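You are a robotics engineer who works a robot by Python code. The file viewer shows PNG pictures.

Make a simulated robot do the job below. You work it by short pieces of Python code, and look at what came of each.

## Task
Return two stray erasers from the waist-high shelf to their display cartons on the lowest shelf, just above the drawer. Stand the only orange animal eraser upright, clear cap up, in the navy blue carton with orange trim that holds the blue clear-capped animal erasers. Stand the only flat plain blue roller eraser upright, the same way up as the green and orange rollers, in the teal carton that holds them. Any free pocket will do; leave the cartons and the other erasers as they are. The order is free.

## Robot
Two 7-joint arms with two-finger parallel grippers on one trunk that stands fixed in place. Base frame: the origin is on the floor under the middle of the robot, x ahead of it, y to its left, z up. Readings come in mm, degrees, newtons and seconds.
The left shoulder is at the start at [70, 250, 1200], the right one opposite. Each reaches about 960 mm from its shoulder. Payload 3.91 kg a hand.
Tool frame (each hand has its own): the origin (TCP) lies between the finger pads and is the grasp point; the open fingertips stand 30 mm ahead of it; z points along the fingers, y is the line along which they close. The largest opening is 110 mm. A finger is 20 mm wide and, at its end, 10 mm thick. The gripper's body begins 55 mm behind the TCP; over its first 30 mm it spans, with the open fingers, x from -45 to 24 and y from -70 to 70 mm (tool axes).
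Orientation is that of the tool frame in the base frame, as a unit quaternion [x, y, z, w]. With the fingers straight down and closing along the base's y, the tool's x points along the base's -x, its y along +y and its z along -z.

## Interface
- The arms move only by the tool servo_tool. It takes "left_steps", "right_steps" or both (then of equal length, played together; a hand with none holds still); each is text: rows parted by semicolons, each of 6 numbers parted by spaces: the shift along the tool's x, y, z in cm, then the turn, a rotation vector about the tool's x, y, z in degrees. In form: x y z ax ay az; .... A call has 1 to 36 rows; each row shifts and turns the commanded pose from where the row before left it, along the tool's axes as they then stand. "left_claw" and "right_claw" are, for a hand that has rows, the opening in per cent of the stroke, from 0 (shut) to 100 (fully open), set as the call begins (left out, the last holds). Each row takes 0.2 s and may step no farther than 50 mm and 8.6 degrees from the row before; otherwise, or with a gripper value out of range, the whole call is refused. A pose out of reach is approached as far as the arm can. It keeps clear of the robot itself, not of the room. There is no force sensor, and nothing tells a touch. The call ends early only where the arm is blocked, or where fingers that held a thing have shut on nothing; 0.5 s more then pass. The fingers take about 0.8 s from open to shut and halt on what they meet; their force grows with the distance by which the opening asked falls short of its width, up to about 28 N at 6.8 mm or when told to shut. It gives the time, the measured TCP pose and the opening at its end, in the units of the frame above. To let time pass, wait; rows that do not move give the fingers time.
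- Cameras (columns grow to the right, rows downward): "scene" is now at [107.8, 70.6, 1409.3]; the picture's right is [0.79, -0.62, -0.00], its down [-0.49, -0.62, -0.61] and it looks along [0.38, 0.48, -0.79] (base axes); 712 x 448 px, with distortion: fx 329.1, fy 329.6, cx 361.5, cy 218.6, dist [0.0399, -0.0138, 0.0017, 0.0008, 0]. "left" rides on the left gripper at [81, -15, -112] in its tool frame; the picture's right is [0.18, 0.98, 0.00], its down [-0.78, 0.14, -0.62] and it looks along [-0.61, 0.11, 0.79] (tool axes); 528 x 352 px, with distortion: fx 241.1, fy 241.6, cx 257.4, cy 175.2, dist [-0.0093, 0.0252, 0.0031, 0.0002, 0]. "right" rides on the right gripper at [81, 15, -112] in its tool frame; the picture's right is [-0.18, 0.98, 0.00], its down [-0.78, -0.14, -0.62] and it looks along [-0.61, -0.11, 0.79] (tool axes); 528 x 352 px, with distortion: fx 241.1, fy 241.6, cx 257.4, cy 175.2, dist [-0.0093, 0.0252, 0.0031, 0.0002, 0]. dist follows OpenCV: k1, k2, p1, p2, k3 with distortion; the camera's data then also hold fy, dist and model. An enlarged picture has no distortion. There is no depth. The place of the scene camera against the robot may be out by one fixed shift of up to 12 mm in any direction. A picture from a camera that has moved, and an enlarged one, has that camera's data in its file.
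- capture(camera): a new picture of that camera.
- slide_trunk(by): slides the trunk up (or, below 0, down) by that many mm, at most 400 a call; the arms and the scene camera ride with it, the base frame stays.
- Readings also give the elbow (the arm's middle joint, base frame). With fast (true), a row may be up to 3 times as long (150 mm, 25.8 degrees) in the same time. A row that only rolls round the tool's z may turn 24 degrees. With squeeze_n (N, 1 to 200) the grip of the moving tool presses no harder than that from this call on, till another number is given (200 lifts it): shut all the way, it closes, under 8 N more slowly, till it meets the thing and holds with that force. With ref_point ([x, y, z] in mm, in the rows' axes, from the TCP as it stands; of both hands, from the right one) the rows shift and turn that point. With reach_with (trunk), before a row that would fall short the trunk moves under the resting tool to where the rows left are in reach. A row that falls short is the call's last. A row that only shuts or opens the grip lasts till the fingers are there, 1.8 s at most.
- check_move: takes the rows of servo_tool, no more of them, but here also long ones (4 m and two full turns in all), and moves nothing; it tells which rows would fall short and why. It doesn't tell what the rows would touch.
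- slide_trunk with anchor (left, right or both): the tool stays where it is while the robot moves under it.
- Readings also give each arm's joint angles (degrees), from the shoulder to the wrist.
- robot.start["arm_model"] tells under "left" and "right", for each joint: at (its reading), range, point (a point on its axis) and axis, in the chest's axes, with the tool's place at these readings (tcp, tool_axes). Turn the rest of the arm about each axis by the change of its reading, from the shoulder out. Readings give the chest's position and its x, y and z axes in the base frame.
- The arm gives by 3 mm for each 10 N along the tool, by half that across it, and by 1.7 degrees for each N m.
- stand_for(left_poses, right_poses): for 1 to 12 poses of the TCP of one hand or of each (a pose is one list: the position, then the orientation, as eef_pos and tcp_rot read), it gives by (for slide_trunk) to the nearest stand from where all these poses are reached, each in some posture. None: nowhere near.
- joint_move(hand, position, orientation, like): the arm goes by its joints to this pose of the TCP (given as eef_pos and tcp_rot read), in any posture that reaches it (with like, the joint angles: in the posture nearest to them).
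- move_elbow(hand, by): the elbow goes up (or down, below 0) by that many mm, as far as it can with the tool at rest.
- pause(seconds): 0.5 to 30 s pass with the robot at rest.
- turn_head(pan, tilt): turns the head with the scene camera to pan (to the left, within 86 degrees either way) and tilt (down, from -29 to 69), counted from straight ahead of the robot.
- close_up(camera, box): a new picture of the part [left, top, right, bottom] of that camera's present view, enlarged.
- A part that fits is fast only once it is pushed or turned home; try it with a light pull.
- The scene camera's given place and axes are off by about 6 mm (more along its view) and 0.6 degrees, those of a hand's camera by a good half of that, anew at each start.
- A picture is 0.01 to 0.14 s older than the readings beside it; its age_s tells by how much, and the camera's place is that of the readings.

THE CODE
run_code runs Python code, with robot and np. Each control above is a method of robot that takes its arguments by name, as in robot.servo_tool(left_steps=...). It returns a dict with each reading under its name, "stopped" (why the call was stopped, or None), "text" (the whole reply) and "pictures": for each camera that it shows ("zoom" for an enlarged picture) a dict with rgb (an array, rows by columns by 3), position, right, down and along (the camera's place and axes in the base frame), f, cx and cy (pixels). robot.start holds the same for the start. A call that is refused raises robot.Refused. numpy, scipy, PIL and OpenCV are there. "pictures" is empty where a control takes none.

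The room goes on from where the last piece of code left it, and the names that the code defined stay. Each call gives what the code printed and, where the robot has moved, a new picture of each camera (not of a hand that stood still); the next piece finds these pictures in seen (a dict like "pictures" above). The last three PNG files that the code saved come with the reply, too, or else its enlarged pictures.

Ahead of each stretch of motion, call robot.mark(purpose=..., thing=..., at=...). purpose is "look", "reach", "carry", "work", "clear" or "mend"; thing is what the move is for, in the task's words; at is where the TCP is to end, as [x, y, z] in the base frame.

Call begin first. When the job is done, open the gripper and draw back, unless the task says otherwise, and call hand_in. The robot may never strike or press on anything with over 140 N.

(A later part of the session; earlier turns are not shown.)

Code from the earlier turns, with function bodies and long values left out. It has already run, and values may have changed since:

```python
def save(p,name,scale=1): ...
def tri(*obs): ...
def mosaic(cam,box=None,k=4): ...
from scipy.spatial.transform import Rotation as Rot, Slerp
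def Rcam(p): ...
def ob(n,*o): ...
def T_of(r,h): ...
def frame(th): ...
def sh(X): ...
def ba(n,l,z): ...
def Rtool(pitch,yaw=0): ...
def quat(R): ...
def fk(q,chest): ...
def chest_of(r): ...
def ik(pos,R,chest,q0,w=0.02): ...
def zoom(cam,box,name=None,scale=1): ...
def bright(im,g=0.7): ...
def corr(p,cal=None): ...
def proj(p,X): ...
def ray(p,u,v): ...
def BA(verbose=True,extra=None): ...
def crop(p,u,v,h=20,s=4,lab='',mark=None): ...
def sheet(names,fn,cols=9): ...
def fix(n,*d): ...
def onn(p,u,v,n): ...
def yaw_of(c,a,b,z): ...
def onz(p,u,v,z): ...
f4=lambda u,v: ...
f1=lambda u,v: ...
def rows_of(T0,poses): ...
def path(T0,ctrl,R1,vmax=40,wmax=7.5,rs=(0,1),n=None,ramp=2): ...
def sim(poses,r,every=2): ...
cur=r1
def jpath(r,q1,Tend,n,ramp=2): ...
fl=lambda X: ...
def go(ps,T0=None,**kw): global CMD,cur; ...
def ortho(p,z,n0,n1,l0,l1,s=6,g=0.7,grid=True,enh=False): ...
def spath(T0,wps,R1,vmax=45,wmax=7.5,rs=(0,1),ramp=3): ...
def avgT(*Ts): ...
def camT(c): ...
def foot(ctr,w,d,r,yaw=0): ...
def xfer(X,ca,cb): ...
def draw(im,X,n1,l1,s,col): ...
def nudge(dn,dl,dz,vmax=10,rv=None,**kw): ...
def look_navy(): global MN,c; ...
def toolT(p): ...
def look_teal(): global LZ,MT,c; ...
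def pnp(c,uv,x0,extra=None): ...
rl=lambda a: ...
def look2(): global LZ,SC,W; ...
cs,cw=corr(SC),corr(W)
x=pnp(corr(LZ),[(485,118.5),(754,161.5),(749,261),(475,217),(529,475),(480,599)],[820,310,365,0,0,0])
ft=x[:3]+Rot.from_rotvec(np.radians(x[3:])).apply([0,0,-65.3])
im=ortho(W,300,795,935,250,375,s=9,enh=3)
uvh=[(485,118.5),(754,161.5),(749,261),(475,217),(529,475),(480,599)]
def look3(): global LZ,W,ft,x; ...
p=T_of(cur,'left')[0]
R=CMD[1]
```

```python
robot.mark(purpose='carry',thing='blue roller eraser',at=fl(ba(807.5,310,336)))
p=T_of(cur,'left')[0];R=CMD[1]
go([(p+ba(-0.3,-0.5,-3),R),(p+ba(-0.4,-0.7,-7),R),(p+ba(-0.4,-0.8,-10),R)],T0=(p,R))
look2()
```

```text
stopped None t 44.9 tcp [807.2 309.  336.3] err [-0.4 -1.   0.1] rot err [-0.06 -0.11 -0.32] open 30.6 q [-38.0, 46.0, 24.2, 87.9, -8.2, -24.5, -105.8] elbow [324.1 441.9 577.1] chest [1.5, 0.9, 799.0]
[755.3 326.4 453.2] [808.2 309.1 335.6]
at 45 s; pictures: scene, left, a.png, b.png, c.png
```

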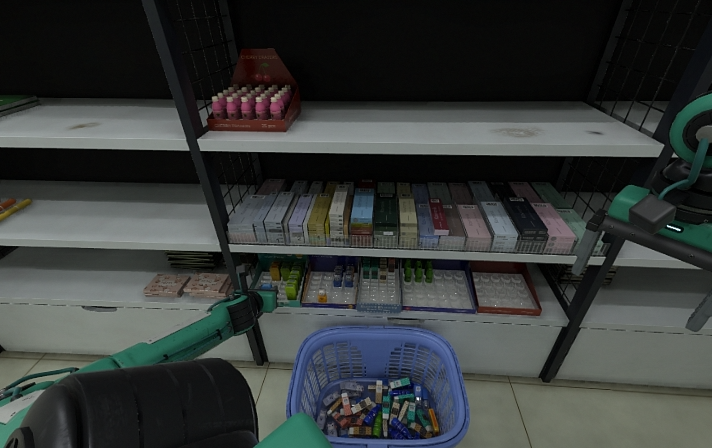

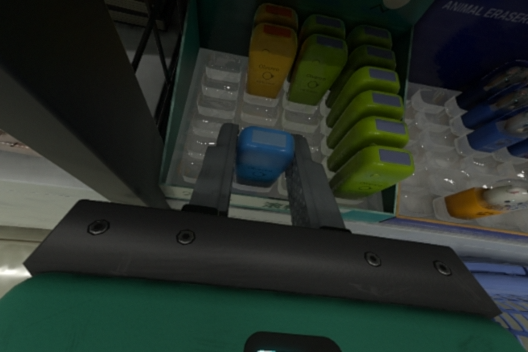

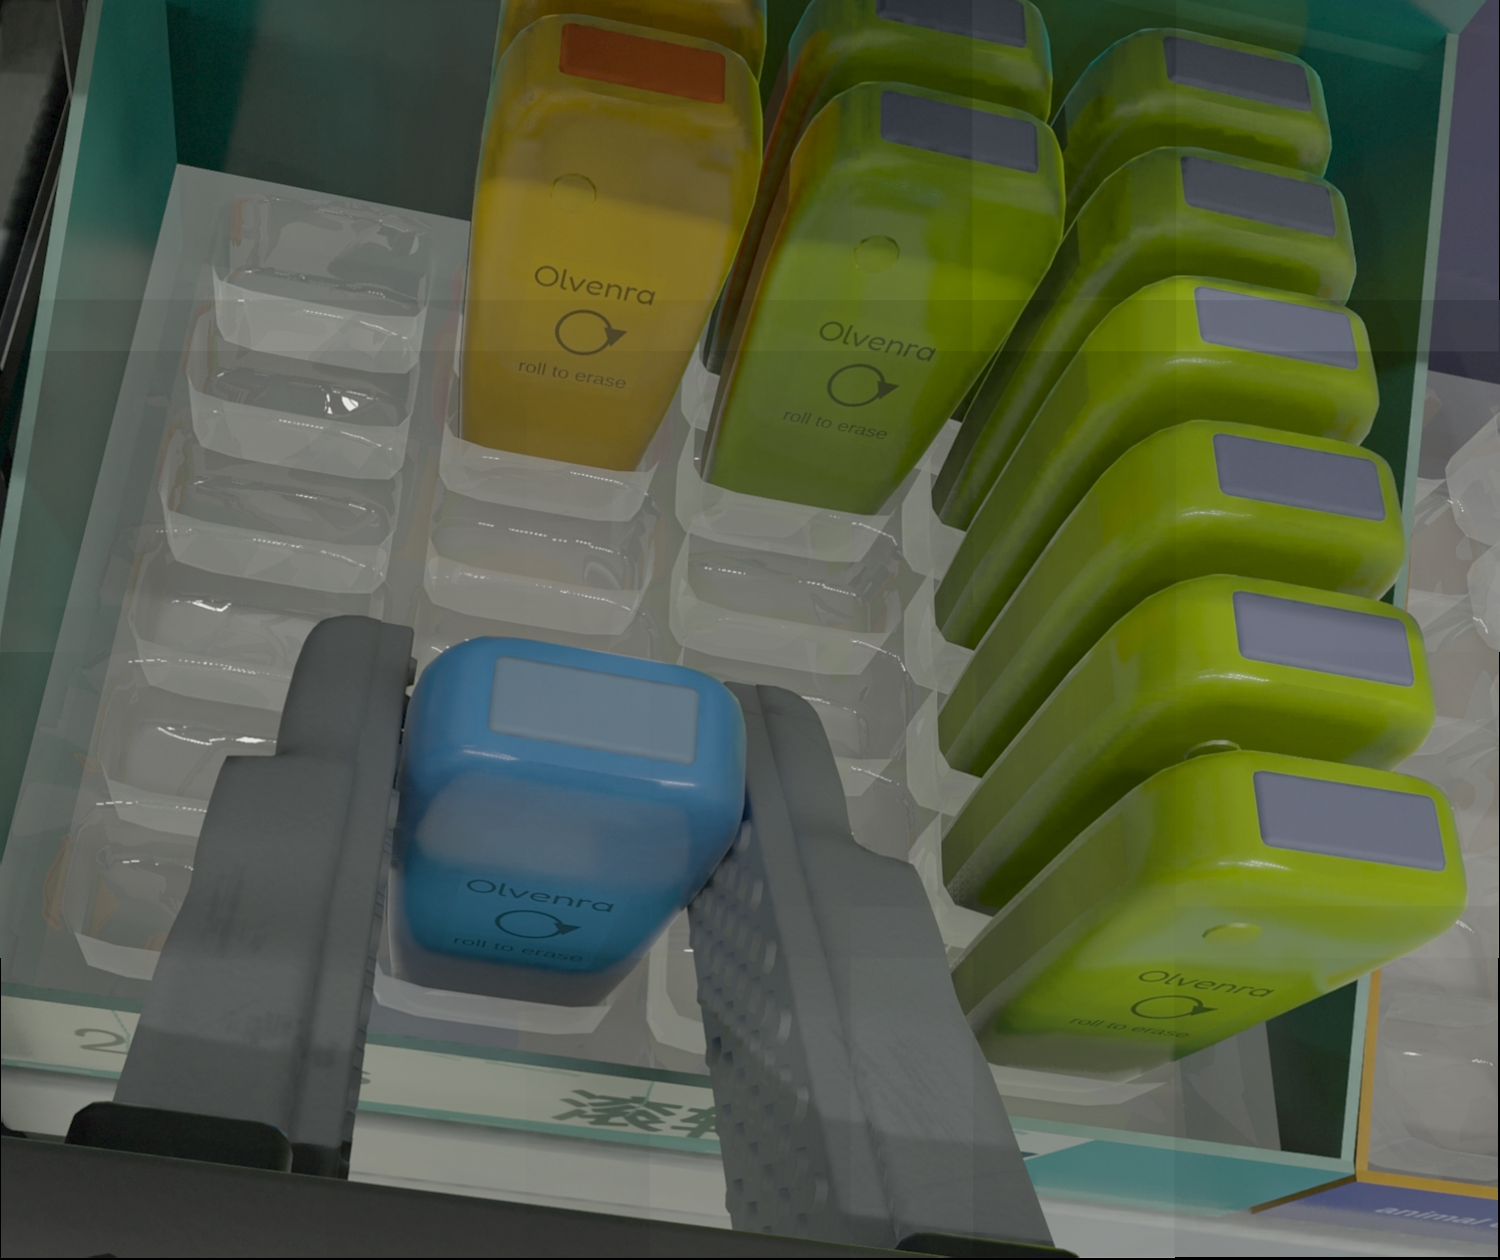

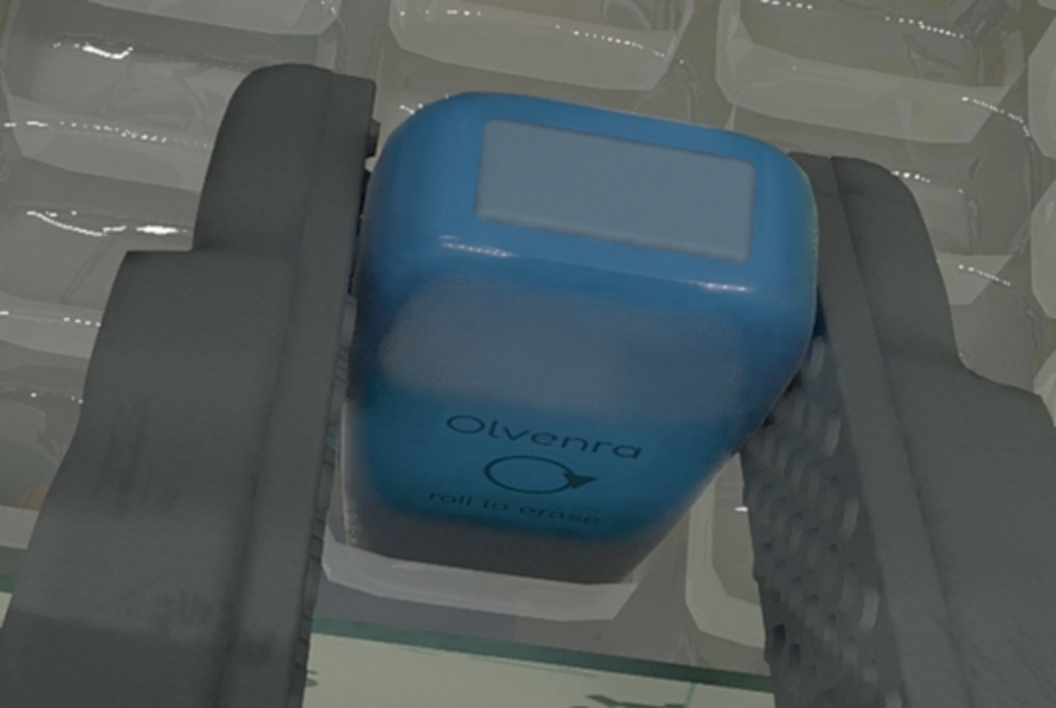

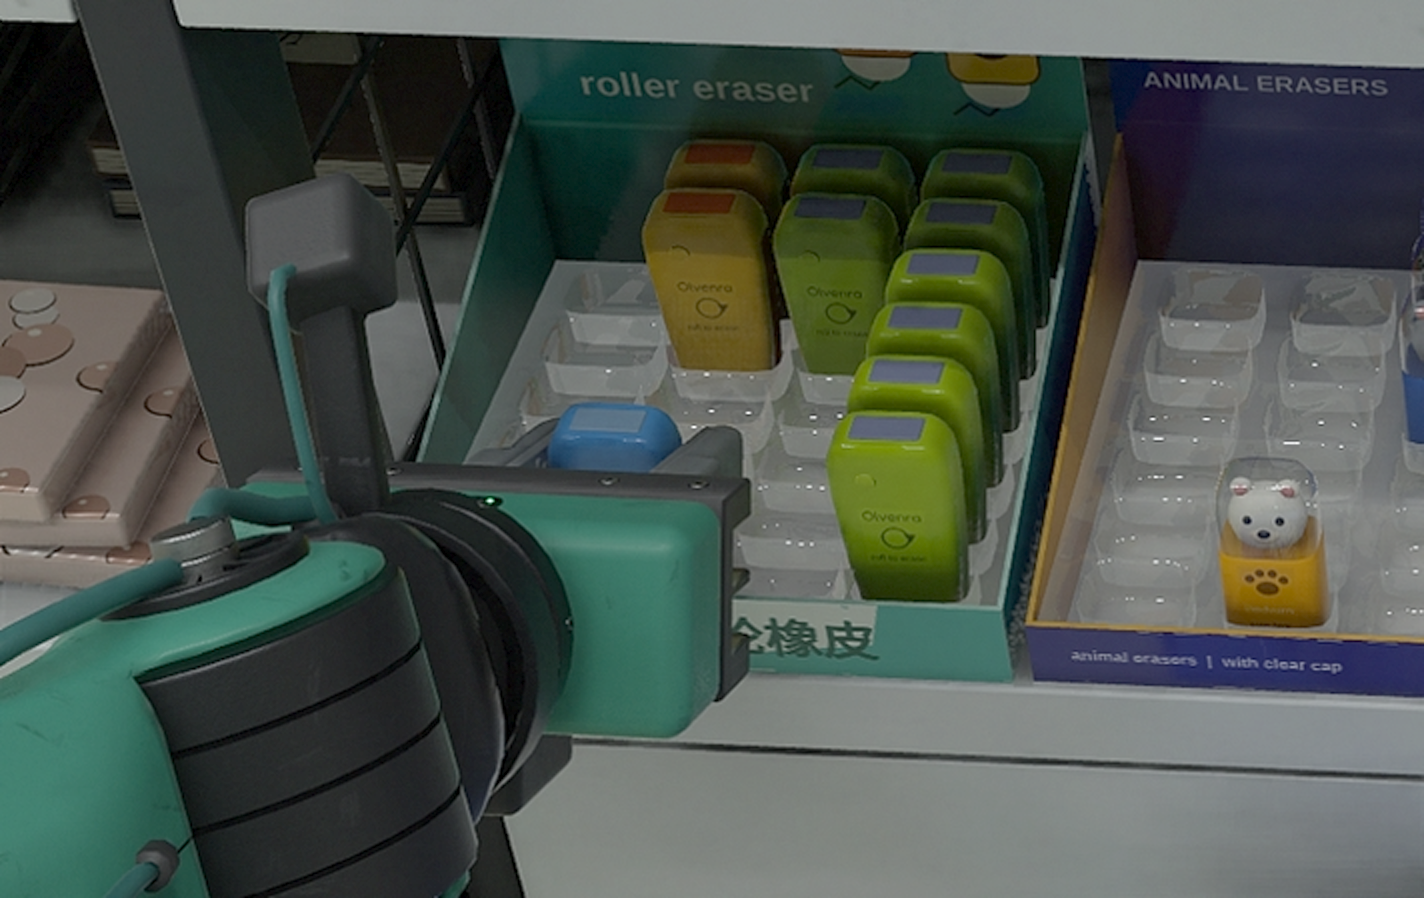

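```python
p=T_of(cur,'left')[0];R=CMD[1];end=p-R[:,2]*140
robot.mark(purpose='clear',thing='blue roller eraser',at=fl(end))
go([(p,R)],T0=(p,R),left_claw=43)
assert cur['left_opening']>42
go(path((p,R),[end],R,vmax=30),T0=(p,R))
FS=zoom('scene',[244,243,364,318],'a.png',2)
FL=mosaic('left',[170,0,500,170],4);save(bright(FL['rgb'],.6),'b.png')
```

```text
stopped None t 45.5 tcp [807.8 309.7 335.4] err [ 0.6  0.7 -0.9] rot err [-0.06 -0.11 -0.32] open 47.0 q [-37.8, 45.9, 24.0, 87.7, -8.3, -24.3, -105.7] elbow [326.  441.6 571.8] chest [1.6, 1.0, 798.8]
stopped None t 47.4 tcp [685.5 309.9 405.4] err [-0.2  0.9 -0.5] rot err [-0.02 -0.13 -0.18] open 47.0 q [-58.1, 36.0, 36.6, 113.5, -8.3, -32.1, -106.7] elbow [212.  482.4 621.3] chest [1.3, 0.8, 799.3]
at 47 s; pictures: scene, left, a.png, b.png
```

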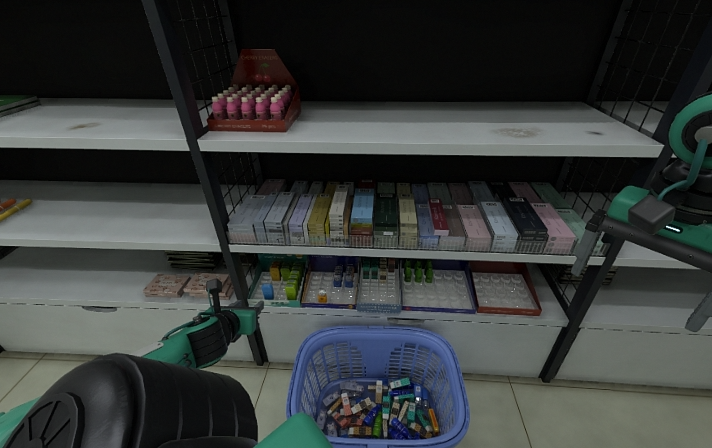

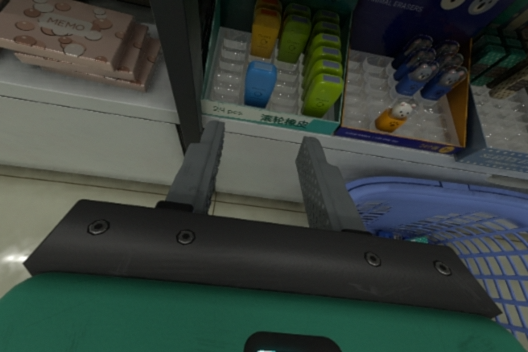

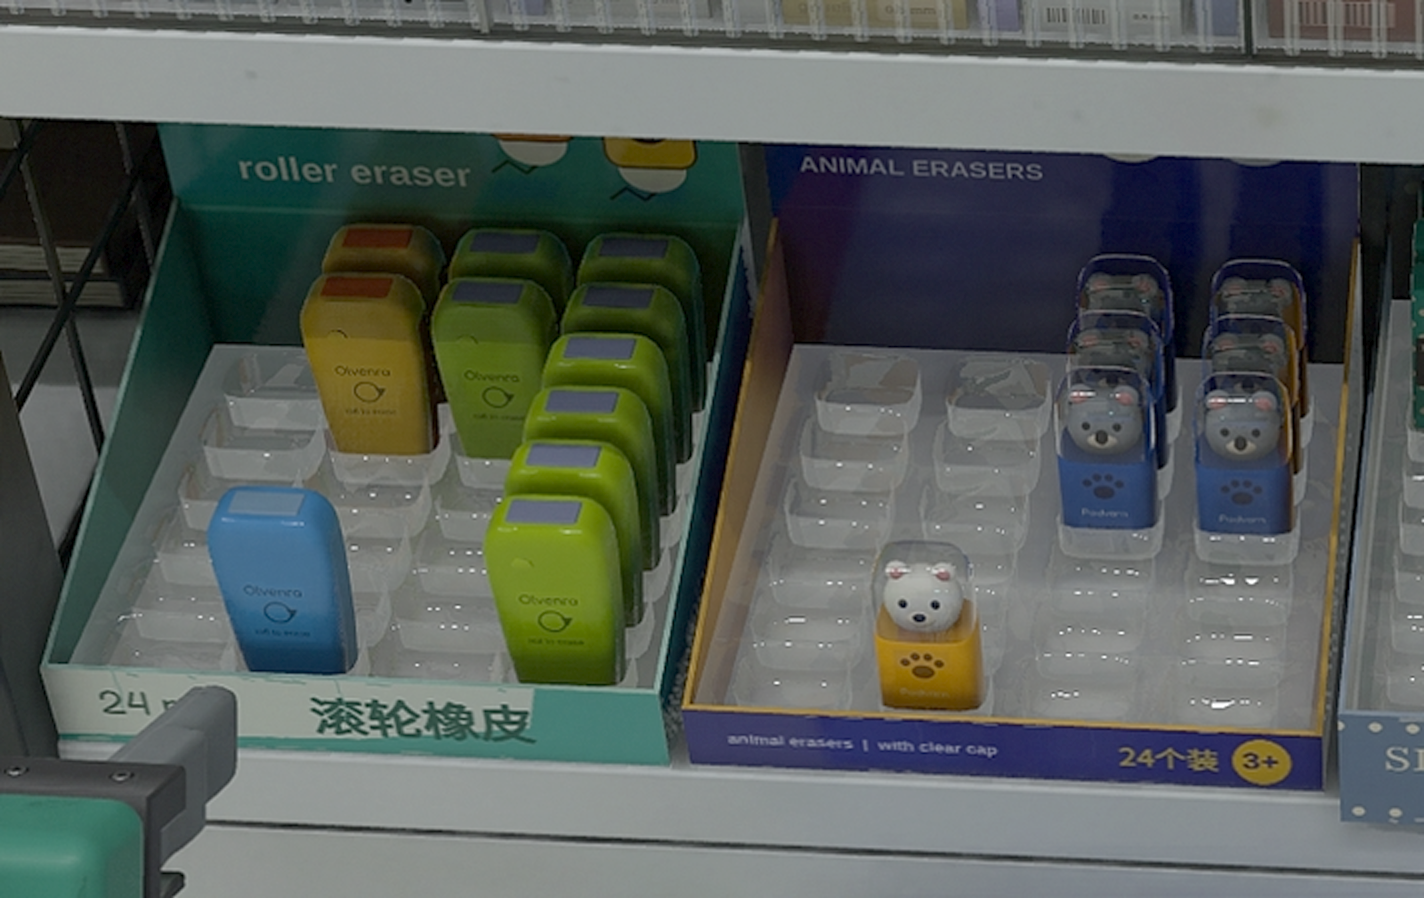

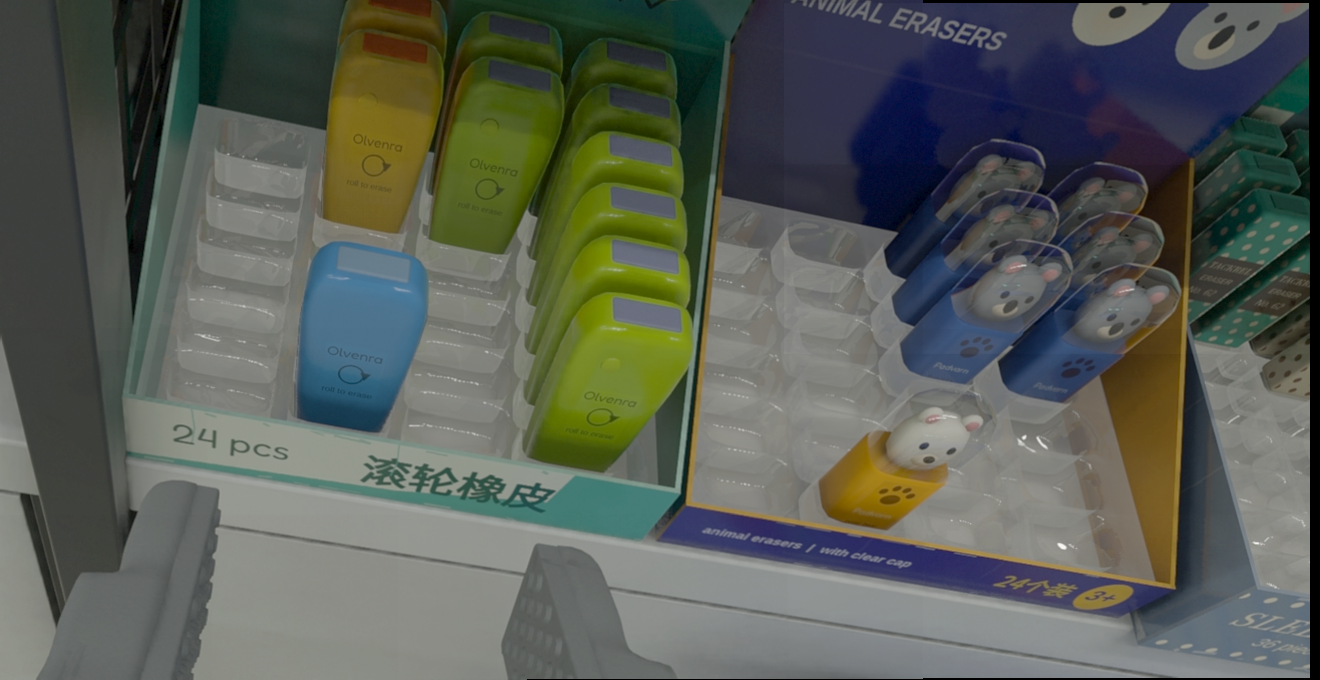

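Request:
hand_in()

```text
Handed in.
```

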